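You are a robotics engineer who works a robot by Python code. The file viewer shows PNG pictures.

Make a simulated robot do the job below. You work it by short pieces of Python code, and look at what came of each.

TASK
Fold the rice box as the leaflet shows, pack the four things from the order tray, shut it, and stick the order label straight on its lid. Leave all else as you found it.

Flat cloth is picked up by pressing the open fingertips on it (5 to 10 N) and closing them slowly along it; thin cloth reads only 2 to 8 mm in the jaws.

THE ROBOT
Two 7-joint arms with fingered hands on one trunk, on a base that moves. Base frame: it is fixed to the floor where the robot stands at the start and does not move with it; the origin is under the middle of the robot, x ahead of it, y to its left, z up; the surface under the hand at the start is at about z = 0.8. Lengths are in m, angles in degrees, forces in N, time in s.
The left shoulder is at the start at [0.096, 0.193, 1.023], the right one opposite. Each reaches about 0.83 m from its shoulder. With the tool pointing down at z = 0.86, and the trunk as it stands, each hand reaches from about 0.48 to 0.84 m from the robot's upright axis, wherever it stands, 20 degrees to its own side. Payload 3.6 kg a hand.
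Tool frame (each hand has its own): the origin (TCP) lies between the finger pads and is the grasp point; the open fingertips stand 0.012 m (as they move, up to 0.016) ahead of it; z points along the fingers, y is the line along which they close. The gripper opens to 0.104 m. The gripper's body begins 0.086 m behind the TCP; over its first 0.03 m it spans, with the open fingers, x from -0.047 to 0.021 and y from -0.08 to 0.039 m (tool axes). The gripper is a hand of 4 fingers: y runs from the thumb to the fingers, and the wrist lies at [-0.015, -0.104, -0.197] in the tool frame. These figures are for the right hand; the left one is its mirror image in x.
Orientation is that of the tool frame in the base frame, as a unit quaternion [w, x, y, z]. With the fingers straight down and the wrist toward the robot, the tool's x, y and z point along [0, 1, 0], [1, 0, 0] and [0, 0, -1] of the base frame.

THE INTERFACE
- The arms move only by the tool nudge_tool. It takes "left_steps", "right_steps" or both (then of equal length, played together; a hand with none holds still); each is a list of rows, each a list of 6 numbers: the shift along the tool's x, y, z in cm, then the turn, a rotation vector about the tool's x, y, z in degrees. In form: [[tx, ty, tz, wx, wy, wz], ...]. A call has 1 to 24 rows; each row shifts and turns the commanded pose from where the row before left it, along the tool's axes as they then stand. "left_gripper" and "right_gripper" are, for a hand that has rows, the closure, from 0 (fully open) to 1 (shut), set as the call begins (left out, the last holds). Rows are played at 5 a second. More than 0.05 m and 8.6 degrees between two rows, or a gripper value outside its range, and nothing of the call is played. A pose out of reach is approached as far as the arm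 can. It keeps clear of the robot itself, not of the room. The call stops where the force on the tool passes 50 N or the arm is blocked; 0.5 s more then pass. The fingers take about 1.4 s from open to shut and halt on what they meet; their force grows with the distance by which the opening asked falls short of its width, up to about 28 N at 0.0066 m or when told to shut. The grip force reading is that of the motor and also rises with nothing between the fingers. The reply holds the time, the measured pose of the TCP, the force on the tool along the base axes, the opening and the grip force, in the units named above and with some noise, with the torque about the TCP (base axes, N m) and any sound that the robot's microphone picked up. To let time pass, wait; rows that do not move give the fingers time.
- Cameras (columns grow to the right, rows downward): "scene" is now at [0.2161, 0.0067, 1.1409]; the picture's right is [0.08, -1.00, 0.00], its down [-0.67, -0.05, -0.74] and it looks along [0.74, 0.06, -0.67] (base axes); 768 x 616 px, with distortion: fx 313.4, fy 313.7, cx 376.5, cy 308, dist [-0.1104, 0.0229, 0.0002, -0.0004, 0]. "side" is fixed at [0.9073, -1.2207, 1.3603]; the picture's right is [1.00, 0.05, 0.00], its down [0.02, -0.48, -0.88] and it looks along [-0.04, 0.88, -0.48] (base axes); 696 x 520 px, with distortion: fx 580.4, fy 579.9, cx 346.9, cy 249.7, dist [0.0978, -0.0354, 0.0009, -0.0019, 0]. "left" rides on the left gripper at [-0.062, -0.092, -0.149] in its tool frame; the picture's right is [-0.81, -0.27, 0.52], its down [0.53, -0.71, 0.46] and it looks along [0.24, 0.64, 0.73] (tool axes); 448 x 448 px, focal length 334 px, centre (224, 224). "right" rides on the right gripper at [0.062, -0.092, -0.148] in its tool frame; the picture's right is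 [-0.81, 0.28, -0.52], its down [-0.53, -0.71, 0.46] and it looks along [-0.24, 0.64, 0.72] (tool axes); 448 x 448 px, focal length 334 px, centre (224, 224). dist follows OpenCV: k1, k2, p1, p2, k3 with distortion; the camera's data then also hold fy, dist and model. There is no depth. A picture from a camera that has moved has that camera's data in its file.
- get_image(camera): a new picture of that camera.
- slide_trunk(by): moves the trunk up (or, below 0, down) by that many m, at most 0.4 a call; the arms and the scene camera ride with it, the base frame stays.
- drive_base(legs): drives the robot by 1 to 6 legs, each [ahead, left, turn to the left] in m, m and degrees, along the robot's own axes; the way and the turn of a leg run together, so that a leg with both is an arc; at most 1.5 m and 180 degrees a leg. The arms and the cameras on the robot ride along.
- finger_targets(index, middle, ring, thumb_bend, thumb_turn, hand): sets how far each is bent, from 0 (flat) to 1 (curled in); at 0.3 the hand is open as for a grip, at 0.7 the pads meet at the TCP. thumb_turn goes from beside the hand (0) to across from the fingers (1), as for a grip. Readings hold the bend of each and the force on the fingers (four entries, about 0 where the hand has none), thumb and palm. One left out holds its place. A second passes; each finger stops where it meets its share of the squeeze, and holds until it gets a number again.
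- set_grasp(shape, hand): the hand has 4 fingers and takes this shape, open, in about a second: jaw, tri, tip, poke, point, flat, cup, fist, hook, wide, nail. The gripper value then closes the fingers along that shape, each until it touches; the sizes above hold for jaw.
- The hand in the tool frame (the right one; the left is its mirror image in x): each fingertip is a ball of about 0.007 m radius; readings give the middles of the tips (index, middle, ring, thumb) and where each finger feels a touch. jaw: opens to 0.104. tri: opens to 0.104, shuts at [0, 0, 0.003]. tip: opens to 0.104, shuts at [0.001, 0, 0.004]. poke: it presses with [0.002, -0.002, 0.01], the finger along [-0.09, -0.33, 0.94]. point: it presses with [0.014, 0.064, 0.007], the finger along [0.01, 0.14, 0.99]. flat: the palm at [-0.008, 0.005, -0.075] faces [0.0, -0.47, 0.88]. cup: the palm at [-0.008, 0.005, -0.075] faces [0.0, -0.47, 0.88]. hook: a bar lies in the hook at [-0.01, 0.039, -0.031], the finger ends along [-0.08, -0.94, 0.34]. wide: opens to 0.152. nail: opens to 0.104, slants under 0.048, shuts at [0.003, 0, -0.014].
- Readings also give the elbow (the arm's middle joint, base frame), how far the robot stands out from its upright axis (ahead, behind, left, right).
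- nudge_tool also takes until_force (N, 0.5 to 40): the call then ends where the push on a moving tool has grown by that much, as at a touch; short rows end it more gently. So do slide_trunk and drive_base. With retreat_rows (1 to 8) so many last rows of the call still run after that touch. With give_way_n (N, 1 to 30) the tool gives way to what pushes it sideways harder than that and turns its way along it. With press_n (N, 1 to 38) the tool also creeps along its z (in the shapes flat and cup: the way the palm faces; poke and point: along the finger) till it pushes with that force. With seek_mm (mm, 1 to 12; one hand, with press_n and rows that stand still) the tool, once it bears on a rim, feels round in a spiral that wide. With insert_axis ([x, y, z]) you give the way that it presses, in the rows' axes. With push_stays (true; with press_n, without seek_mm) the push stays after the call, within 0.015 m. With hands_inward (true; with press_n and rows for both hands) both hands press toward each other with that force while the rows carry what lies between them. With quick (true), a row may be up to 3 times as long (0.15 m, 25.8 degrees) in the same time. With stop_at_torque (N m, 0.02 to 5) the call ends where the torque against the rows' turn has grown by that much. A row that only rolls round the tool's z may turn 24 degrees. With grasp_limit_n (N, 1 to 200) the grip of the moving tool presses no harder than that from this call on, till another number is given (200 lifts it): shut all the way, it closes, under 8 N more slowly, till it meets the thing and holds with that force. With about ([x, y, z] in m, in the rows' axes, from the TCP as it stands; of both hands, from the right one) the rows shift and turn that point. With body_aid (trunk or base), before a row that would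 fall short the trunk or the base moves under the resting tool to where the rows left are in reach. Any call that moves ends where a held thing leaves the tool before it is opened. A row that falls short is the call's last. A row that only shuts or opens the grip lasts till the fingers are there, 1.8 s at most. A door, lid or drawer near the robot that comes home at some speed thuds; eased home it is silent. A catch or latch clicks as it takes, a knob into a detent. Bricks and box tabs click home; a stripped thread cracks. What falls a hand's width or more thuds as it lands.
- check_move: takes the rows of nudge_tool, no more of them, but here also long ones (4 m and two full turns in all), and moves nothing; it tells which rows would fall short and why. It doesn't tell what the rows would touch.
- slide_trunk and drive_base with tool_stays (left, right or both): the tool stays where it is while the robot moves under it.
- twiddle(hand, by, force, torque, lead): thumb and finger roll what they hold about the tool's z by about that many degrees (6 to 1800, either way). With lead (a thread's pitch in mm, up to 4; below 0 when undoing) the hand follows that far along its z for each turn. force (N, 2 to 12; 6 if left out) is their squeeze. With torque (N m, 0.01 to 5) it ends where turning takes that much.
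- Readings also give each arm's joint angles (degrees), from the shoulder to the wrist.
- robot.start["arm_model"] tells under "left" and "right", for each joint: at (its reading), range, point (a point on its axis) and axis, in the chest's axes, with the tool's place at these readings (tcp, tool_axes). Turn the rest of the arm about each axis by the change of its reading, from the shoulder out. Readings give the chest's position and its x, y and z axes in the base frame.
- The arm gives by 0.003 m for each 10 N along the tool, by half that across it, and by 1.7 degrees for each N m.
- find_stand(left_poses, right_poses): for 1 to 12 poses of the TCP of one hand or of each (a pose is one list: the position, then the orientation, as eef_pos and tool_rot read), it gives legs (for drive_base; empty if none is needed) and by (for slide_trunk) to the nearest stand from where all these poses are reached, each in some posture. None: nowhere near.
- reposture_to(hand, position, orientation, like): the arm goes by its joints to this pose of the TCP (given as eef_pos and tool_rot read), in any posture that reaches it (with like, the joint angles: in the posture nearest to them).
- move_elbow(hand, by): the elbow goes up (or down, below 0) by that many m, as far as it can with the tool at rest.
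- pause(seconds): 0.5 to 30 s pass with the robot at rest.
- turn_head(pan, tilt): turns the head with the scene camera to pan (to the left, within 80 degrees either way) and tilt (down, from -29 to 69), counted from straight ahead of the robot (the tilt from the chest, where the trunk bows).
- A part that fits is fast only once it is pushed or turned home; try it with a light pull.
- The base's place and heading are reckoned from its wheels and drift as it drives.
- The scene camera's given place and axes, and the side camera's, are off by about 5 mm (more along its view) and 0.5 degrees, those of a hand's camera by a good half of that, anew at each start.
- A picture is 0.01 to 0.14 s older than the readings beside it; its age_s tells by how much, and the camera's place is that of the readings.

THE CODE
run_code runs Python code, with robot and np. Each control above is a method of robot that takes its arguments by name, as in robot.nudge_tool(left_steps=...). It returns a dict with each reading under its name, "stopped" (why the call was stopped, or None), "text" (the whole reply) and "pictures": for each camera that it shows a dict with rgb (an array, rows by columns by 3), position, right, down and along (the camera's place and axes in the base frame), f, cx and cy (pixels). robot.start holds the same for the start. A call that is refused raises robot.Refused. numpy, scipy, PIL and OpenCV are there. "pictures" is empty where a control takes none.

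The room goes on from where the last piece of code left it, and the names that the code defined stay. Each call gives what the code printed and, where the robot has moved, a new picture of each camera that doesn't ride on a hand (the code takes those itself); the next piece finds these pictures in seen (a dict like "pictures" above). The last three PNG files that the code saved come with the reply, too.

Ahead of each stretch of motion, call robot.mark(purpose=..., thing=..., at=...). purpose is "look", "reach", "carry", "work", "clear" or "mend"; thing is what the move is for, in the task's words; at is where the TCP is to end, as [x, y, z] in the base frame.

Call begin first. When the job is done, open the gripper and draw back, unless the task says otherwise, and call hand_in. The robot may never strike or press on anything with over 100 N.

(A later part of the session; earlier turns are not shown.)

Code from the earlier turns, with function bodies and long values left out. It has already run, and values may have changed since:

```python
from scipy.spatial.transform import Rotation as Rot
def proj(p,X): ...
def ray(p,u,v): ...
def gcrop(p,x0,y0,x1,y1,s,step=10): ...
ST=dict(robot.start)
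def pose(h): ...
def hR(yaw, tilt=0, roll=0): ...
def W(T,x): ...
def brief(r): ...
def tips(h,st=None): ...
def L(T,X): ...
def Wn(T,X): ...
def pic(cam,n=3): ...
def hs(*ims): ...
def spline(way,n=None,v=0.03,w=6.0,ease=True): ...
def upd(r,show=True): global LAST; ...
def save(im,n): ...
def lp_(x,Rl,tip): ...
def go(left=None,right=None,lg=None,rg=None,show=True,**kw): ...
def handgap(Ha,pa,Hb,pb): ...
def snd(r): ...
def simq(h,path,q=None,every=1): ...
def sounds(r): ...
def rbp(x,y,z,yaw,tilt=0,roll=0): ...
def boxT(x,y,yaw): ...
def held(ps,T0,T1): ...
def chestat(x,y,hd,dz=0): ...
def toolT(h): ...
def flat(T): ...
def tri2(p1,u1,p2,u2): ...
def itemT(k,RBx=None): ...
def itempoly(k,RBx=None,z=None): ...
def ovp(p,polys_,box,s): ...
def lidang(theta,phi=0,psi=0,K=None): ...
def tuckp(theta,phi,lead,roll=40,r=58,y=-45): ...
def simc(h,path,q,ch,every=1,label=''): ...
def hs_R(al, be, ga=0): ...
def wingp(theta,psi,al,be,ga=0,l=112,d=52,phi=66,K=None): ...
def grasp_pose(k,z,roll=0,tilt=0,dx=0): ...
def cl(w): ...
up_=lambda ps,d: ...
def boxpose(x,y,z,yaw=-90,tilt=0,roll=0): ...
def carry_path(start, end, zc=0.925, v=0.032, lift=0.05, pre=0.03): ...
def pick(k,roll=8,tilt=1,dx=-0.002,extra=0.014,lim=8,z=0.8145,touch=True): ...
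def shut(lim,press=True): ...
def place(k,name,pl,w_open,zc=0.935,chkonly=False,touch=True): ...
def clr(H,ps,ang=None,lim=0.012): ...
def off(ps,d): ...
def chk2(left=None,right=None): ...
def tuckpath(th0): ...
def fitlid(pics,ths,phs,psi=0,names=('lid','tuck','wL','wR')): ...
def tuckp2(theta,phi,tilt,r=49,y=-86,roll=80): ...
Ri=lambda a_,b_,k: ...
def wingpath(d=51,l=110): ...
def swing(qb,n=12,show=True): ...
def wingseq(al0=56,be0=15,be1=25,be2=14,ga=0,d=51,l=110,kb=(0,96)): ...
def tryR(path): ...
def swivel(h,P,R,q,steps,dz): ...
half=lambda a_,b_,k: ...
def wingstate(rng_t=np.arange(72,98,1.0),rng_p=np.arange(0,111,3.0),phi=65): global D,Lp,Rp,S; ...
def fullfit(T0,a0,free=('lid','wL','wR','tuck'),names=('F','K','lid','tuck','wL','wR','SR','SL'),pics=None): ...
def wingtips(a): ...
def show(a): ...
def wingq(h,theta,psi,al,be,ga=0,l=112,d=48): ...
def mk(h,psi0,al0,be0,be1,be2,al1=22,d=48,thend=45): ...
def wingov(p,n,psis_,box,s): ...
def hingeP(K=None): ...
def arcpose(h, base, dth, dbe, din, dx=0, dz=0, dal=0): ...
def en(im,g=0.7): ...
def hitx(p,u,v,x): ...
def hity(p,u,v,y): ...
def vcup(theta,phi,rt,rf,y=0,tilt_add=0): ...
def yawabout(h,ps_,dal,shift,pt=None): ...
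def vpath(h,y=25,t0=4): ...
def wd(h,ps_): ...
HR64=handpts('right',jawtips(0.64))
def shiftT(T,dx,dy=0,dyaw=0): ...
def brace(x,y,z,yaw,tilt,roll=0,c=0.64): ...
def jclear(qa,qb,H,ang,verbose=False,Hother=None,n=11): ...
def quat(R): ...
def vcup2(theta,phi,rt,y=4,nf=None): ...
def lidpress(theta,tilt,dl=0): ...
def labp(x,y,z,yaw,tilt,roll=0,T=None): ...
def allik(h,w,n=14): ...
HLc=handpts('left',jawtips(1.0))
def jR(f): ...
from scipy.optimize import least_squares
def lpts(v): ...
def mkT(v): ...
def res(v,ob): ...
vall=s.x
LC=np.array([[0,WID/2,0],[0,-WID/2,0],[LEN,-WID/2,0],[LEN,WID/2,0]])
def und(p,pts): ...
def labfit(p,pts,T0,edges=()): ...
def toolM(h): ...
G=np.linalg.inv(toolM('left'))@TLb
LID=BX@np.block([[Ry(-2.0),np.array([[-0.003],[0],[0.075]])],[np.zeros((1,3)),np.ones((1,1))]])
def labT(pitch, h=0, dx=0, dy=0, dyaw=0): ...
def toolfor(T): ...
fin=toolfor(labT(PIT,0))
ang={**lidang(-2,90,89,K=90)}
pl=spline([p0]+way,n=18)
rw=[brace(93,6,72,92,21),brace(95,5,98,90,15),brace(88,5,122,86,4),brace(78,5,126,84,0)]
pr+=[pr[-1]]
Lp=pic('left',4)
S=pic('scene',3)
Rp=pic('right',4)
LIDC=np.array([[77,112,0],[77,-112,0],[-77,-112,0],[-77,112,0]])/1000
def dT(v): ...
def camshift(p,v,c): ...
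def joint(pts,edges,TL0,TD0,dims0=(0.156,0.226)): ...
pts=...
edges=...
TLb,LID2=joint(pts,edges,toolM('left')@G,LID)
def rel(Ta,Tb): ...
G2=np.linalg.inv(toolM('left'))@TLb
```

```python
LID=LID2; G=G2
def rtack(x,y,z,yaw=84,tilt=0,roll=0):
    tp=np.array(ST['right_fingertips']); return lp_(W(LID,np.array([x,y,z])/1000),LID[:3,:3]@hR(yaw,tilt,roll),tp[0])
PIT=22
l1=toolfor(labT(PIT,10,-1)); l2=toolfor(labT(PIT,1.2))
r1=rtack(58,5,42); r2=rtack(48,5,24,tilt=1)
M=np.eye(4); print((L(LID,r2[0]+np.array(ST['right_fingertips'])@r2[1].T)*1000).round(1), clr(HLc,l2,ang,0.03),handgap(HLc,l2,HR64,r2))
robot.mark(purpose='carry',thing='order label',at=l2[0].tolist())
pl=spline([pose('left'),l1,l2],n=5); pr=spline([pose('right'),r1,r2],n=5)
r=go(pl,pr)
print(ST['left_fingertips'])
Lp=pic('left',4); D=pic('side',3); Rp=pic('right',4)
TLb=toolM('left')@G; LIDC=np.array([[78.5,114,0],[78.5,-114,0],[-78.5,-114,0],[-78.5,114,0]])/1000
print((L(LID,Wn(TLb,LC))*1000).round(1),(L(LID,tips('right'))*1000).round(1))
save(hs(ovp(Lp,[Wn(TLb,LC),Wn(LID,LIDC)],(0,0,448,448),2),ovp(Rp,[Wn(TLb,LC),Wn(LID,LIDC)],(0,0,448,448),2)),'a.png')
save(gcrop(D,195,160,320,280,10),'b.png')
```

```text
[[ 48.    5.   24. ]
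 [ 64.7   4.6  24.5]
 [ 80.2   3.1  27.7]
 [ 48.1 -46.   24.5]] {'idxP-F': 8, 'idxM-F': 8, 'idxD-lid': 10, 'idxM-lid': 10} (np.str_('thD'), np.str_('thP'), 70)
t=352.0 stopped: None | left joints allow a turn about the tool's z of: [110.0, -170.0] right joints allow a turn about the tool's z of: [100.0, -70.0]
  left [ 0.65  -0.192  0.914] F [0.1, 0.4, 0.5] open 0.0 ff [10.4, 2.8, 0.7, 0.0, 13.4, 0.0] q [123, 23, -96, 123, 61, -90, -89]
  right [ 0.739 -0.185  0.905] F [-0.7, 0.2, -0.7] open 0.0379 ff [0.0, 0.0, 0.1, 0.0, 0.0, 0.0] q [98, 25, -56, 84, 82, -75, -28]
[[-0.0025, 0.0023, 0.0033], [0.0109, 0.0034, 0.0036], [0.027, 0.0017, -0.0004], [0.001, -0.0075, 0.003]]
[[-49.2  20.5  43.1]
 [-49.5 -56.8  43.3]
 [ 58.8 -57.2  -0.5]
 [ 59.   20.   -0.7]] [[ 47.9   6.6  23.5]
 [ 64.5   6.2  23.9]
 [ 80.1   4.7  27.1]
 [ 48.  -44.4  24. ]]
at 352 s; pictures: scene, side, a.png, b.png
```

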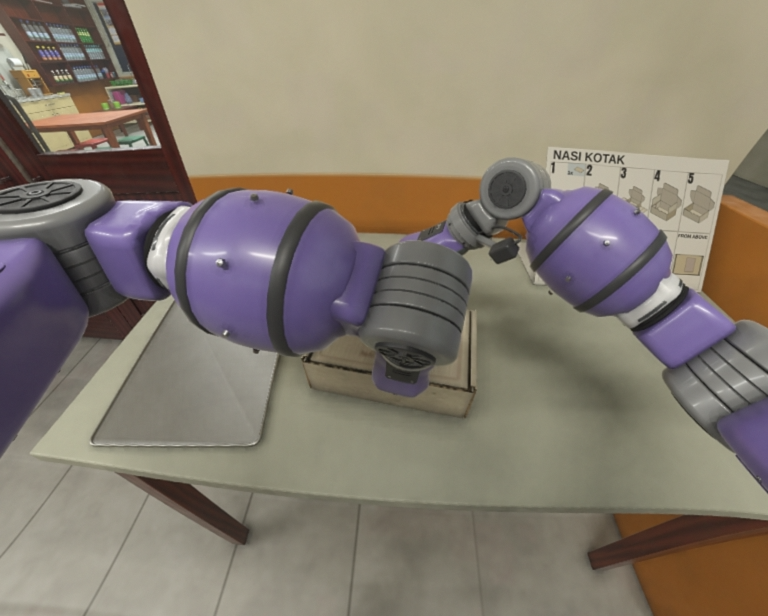

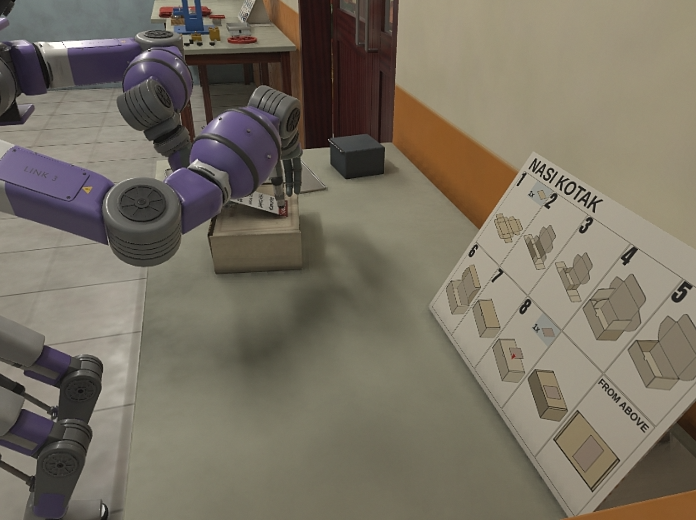

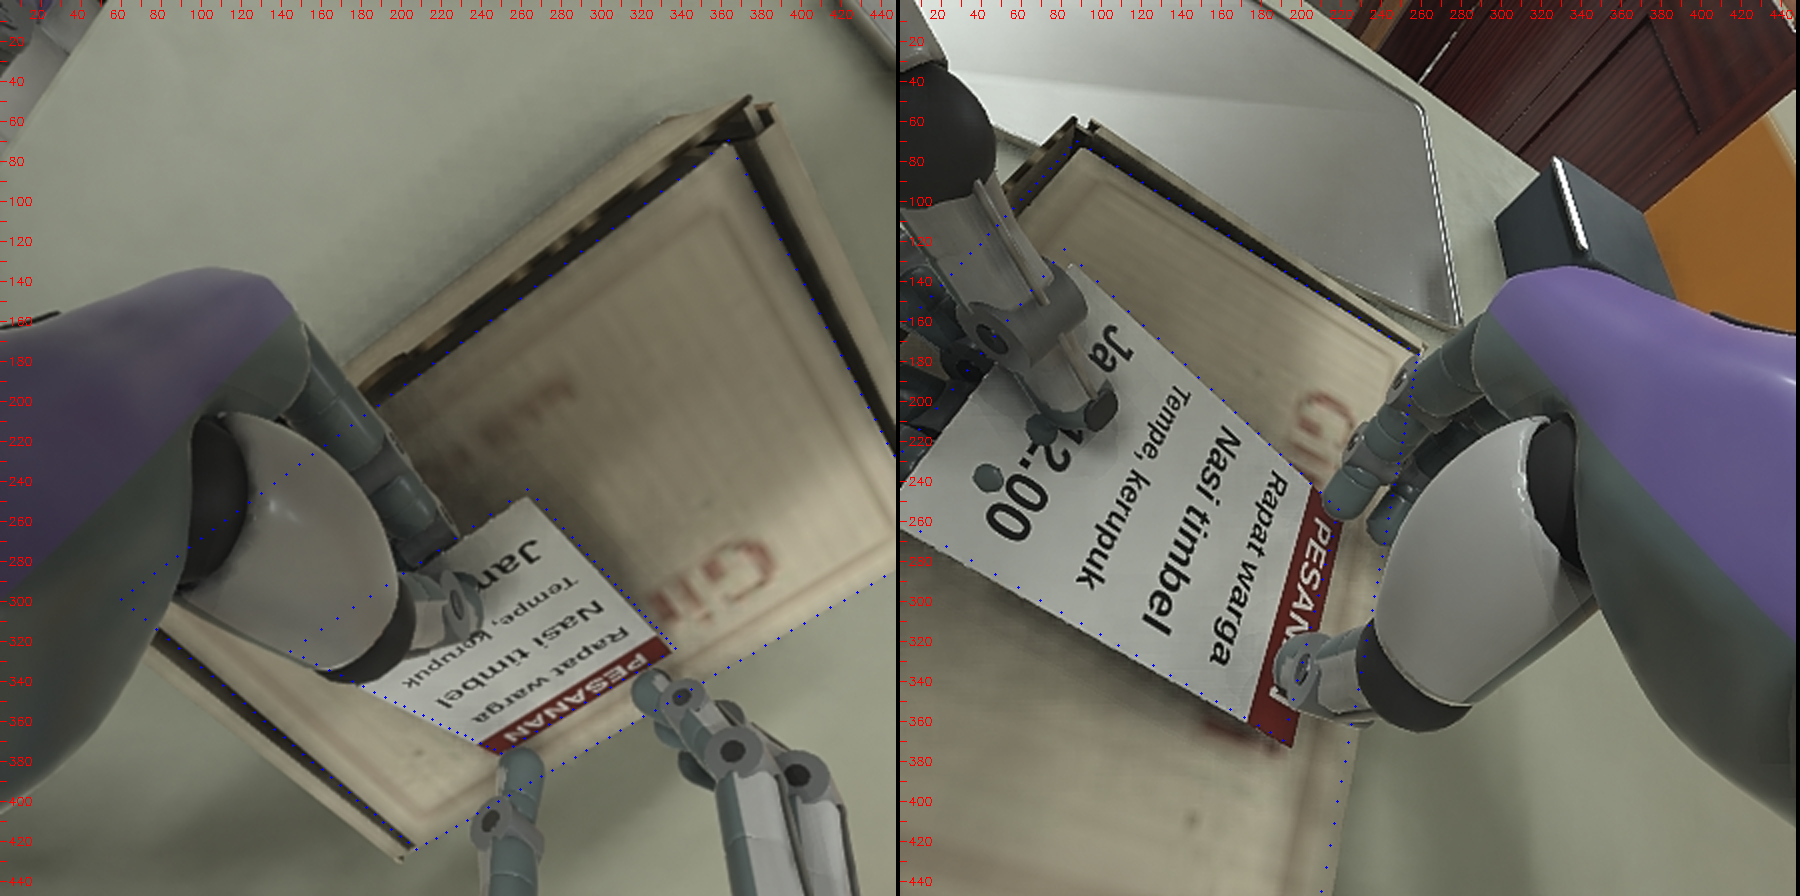

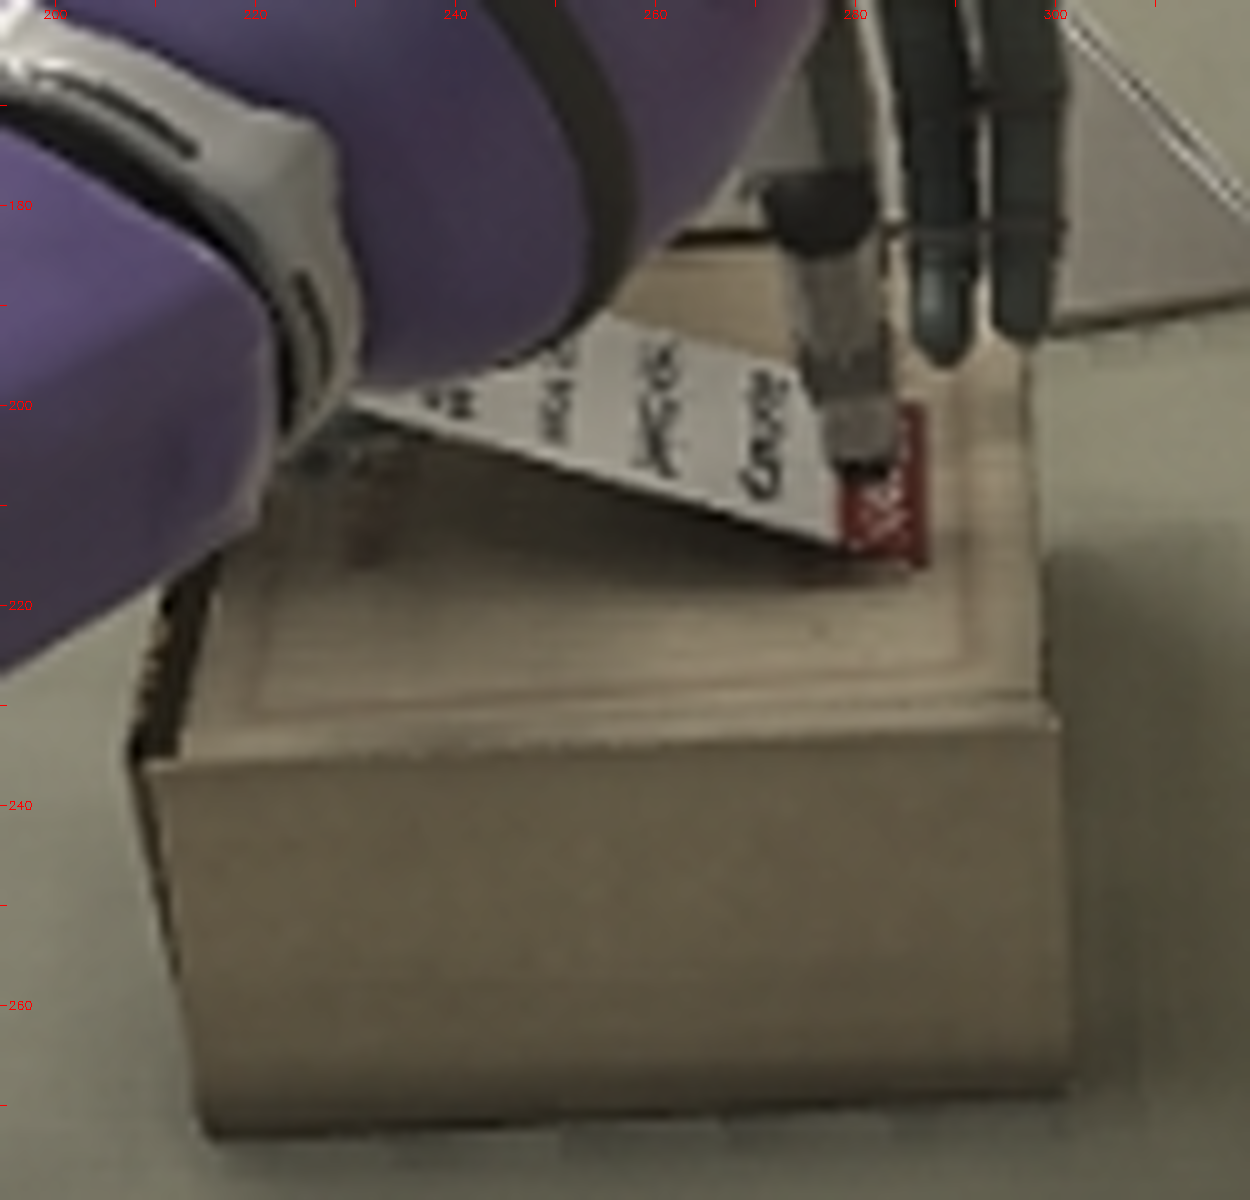

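```python
save(gcrop(Rp,0,50,280,448,3.7) if False else gcrop(Rp,60,50,270,200,7),'a.png')
save(gcrop(Rp,130,225,270,448,6),'b.png')
save(hs(gcrop(Lp,170,300,360,440,6),gcrop(Lp,340,40,448,160,6)),'c.png')
```

```text
at 352 s; pictures: a.png, b.png, c.png
```

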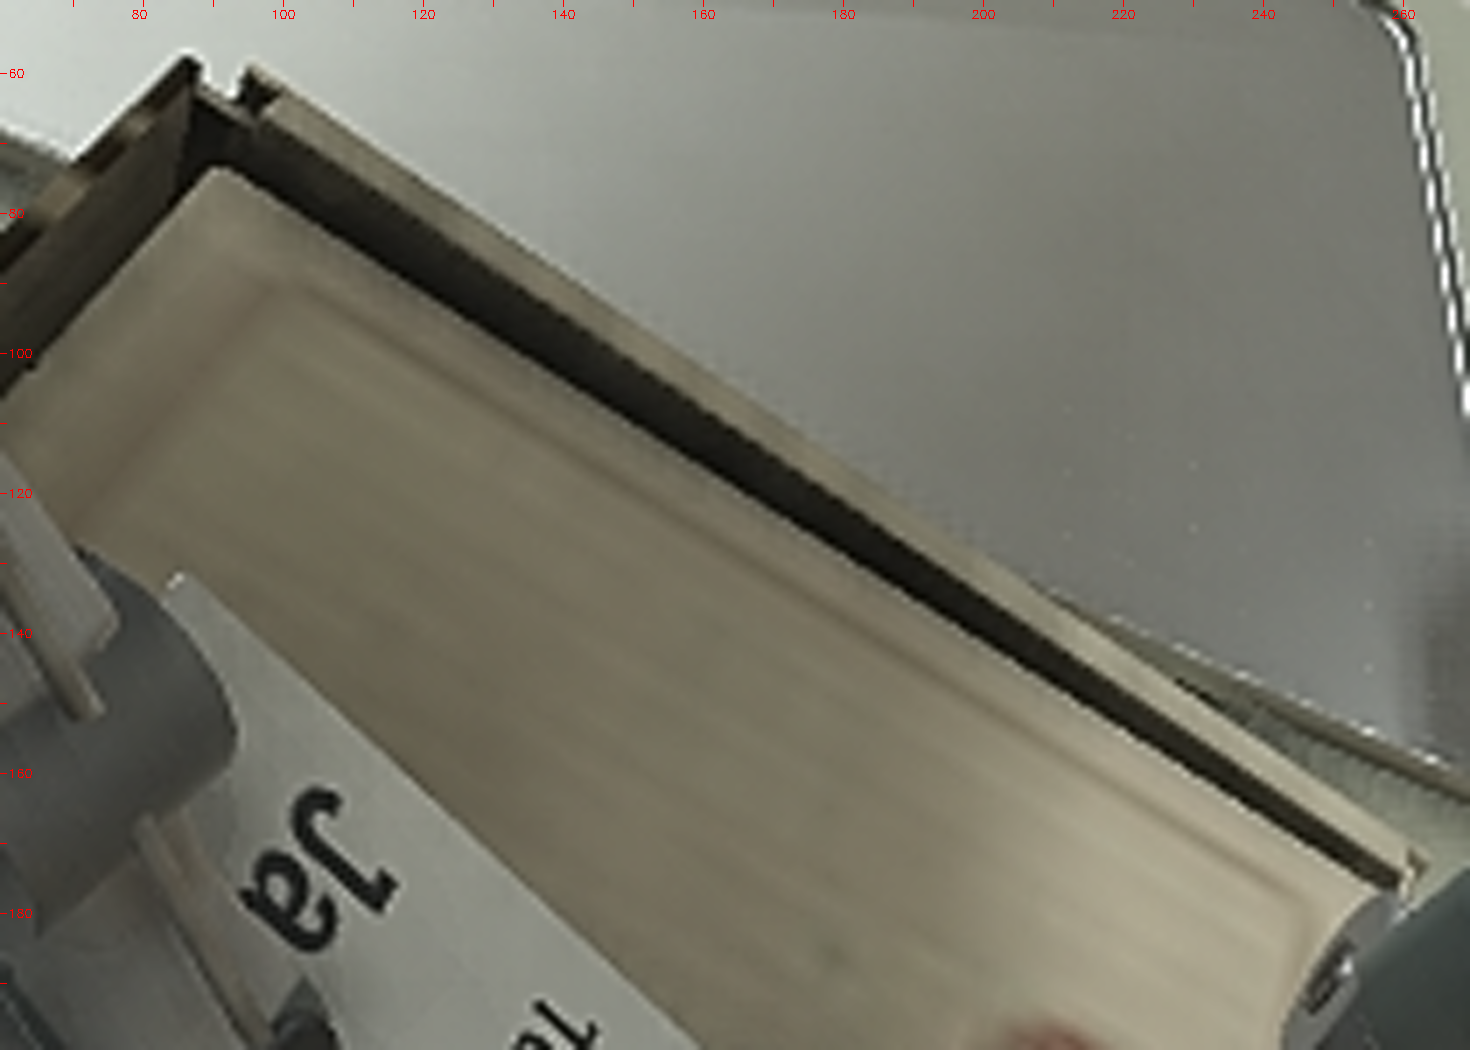

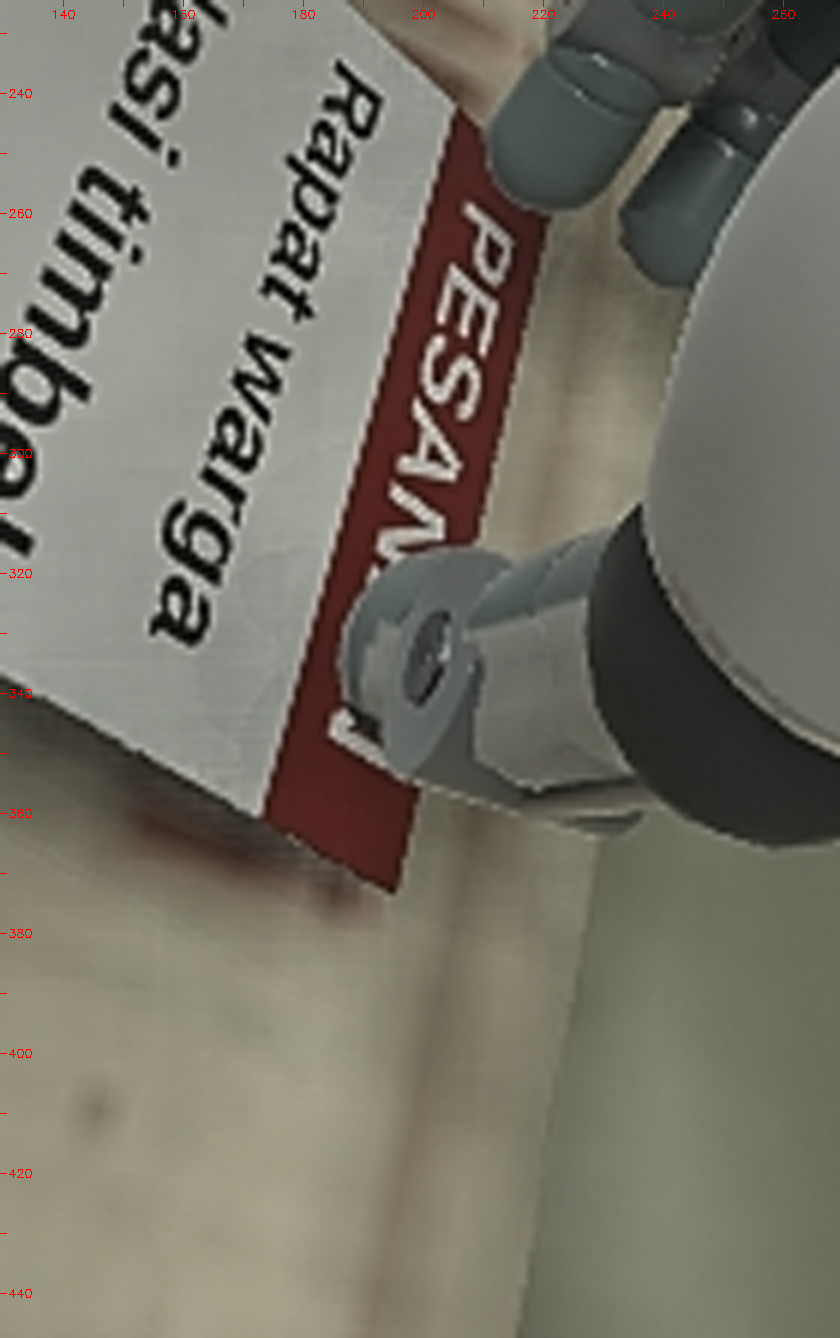

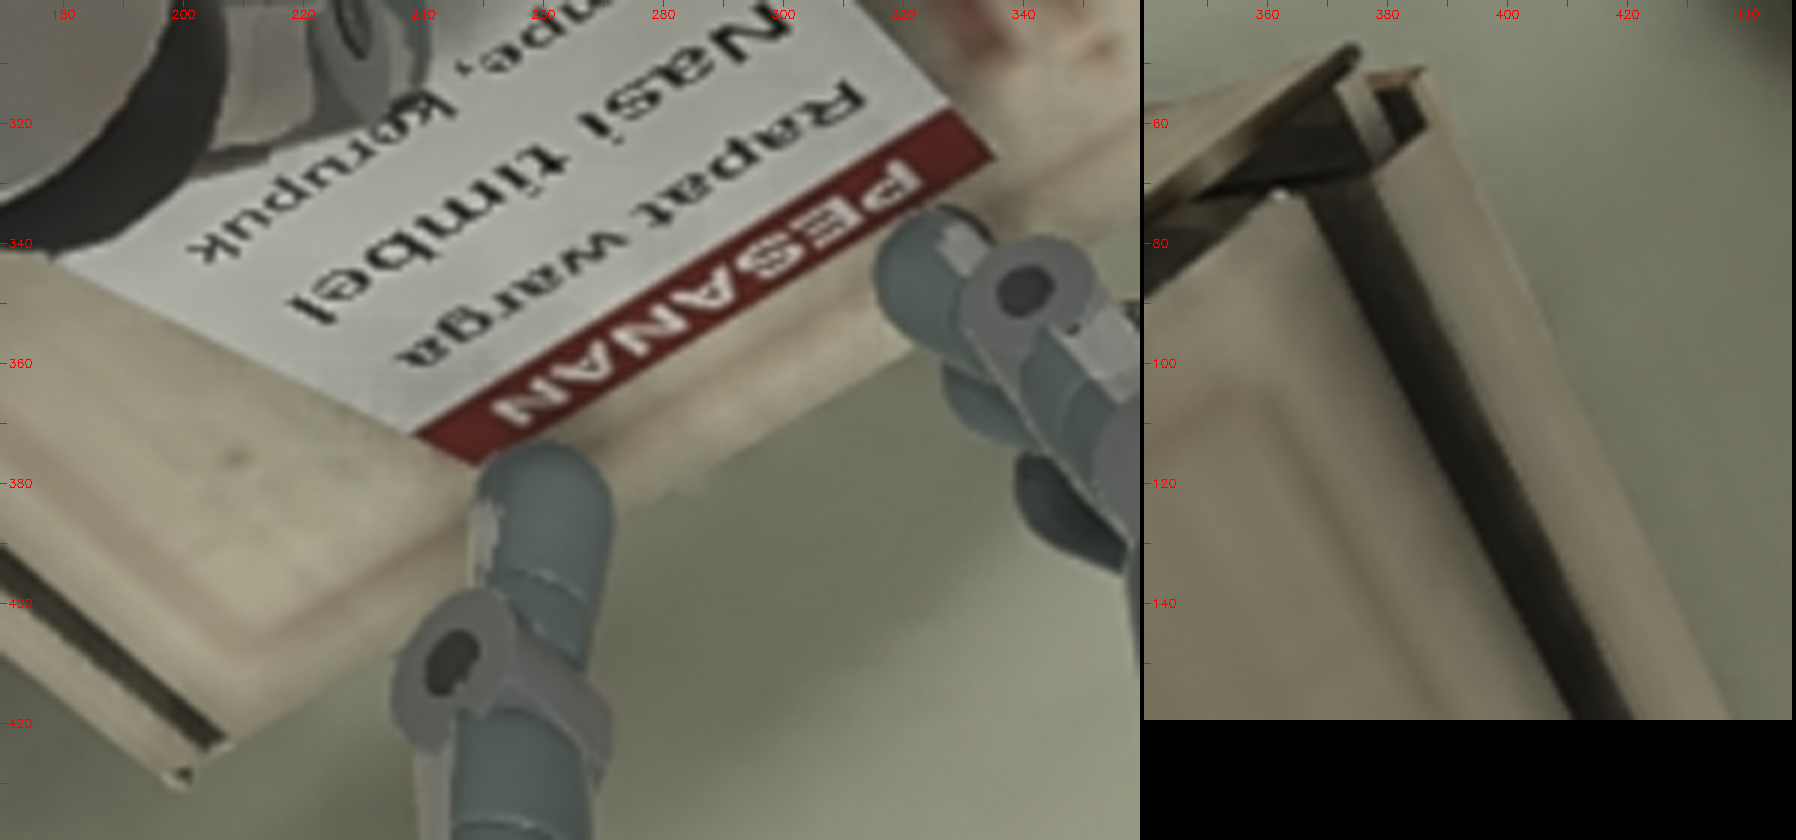

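```python
pts=[('L','NL',262.8,247.8),('L','FL',335.7,325.7),('L','HL',327.8,317.2),('L','HR',238,372.2),
     ('R','NL',85.3,131),('R','FR',195.5,373.7),('R','HL',205.8,242),('R','HR',173,361),
     ('L','fl',365,70.5),('L','br',208,423),('R','fl',91,72.7),('R','bl',260,177)]
edges=[('L','NR','FR',190,348.7),('L','NL','NR',228,270),('L','FL','FR',280,359.3),('R','NR','FR',130,337.2),('R','FL','FR',220.7,261),('R','NL','FL',160,199),
       ('L','fl','fr',340,88.5),('L','fl','bl',411,159),('L','fr','br',170,390),('L','bl','br',320,358),('L','bl','br',280,381.5),
       ('R','fl','fr',60,106.5),('R','bl','br',216,447),('R','bl','br',229,366)]
TLb,LID2=joint(pts,edges,toolM('left')@G,LID,(0.157,0.228))
print('lid change',rel(LID,LID2)); print('label in lid',rel(LID2,TLb),(L(LID2,Wn(TLb,LC))*1000).round(1))
print((L(LID2,tips('right'))*1000).round(1),(L(TLb,tips('right'))*1000).round(1))
```

```text
res [-0.5 -0.4  0.6  0.1 -0.4 -0.8 -1.2 -0.8  0.3 -0.3  0.9  0.3 -0.4 -0.2 -0.3 -0.2 -0.1 -0.   0.7  0.4 -0.6 -0.   0.2  0.3 -0.2  0.6  0.1  0.2  1.1 -0.5  0.5
  0.3 -0.2  0.2  0.2  0.  -0.7 -0.3 -0.4 -0.1 -0.1 -0.1  0.2 -0.5 -0.5  0.1  0.   0.5]
cam [-0.002 -0.    -0.001 -0.002  0.002 -0.006] dims [0.157 0.229]
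lid change (array([ 1.2,  0.5, -1.6]), array([ 0.06, -0.07,  0.02]))
label in lid (array([-48.8, -20.1,  44. ]), array([-0.32, 22.01, -0.17])) [[-48.7  18.5  43.9]
 [-49.  -58.7  44.1]
 [ 59.3 -59.3   0.4]
 [ 59.6  17.9   0.2]]
[[ 46.7   6.   25. ]
 [ 63.4   5.6  25.5]
 [ 78.9   4.1  28.6]
 [ 46.9 -45.   25.6]] [[ 95.6  26.5  18.2]
 [110.9  26.3  24.9]
 [124.1  24.8  33.6]
 [ 95.7 -24.5  18.8]]
at 352 s; pictures: none, as the robot has not moved
```

```python
LID=LID2
t1=rtack(48.5,4.5,19,tilt=1); t2=rtack(48.5,4.5,16.5,tilt=1)
robot.mark(purpose='work',thing='order label',at=t2[0].tolist())
r=go(right=[t1,t2,rtack(48.5,4.5,14.5,tilt=1)],until_force=1.5); print((L(LID,tips('right'))*1000).round(1))
r=upd(robot.nudge_tool(right_steps=[[0]*6]*2,press_n=3,push_stays=True),False); brief(r); print((L(LID,tips('right'))*1000).round(1))
Lp=pic('left',2); Rp=pic('right',2)
save(hs(ovp(Lp,[Wn(TLb,LC)],(100,150,448,448),3),ovp(Rp,[Wn(TLb,LC)],(0,50,300,448),2)),'a.png')
```

```text
t=353.4 stopped: stopped in row 3 (right hand): the force on the tool changed by as much as was asked; the commanded pose now lies on the row's line, as far along as the tool got | right joints allow a turn about the tool's z of: [90.0, -70.0] stopped in row 3 (right hand): the force on the tool changed by as much as was asked; the commanded pose now lies on the row's line, as far along as the tool got
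  left [ 0.65  -0.192  0.914] F [0.4, 0.3, 0.4] open 0.0 ff [7.5, 2.5, 1.0, 0.0, 10.8, 0.1] q [123, 23, -96, 123, 61, -90, -89]
  right [ 0.741 -0.185  0.898] F [0.1, -0.4, 0.4] open 0.038 ff [0.1, 0.0, 0.0, 0.1, 0.6, 0.0] q [98, 26, -56, 84, 81, -74, -29]
[[ 48.8   5.6  17.5]
 [ 65.4   5.2  18.1]
 [ 80.9   3.6  21.4]
 [ 48.8 -45.4  18.2]]
t=353.9 stopped: None | right joints allow a turn about the tool's z of: [90.0, -70.0]
  left [ 0.65  -0.192  0.914] F [0.9, -0.2, 0.1] open 0.0 ff [8.2, 2.2, 1.6, 0.1, 11.4, 0.0] q [123, 23, -96, 123, 61, -90, -89]
  right [ 0.742 -0.185  0.898] F [-0.2, -0.3, 3.4] open 0.0385 ff [0.0, 0.0, 0.0, 0.0, 3.5, 0.1] q [97, 26, -56, 84, 81, -74, -29]
[[ 49.    5.6  17.3]
 [ 65.6   5.3  17.9]
 [ 81.1   3.7  21.2]
 [ 49.2 -46.8  17.5]]
at 354 s; pictures: scene, side, a.png
```

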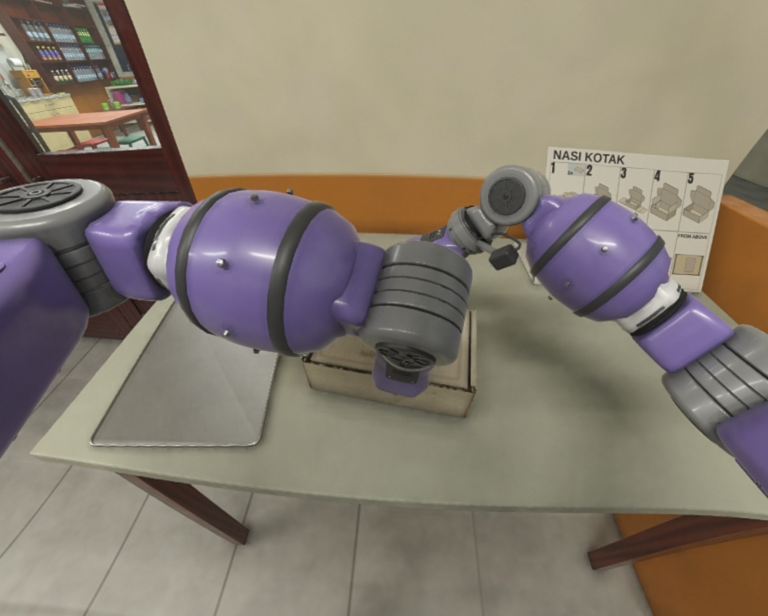

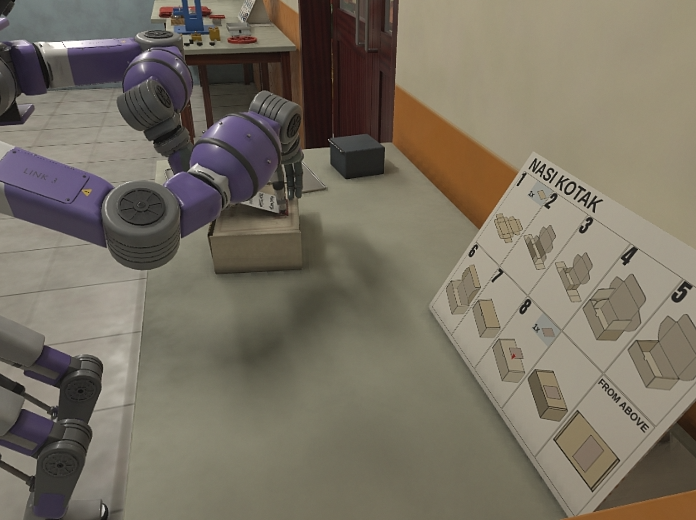

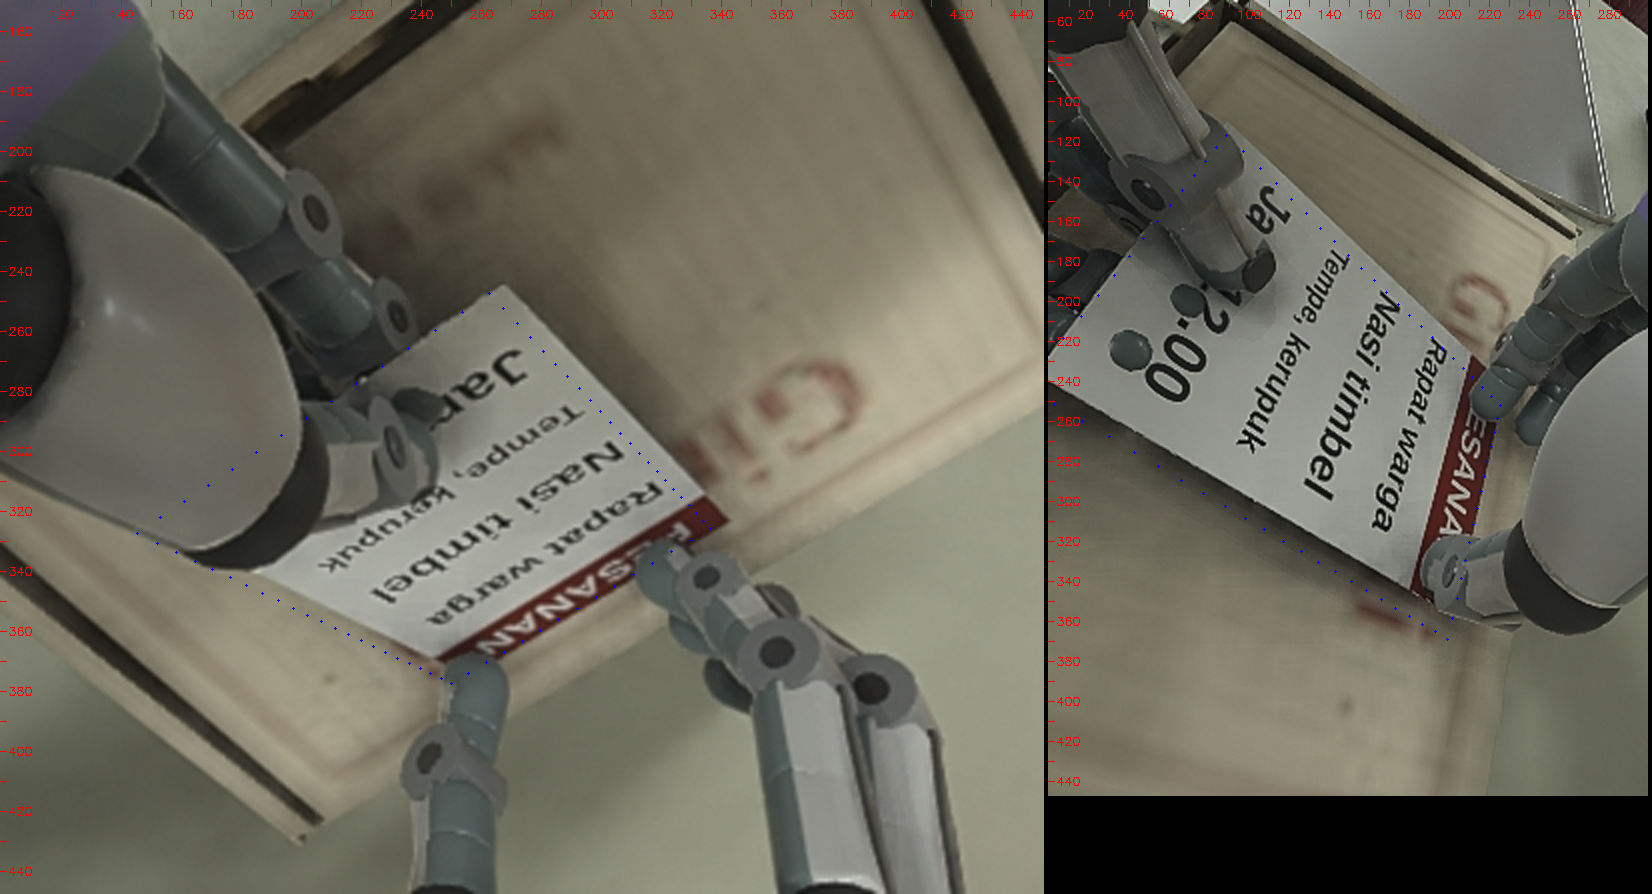

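```python
Lp=pic('left',4); Rp=pic('right',4); print(ST['left_fingertips'],ST.get('right_touch'))
save(gcrop(Lp,170,235,360,435,7),'a.png')
save(hs(gcrop(Rp,60,50,275,180,5),gcrop(Rp,130,210,270,448,5)),'b.png')
save(hs(gcrop(Lp,340,40,448,160,6),gcrop(Rp,0,200,140,340,5)),'c.png')
```

```text
[[-0.0078, 0.0028, 0.0043], [0.0122, 0.0031, 0.0038], [0.0275, 0.0011, -0.0005], [-0.0005, -0.0069, 0.0025]] [None, None, None, [0.0027, -0.0299, 0.0124]]
at 354 s; pictures: a.png, b.png, c.png
```

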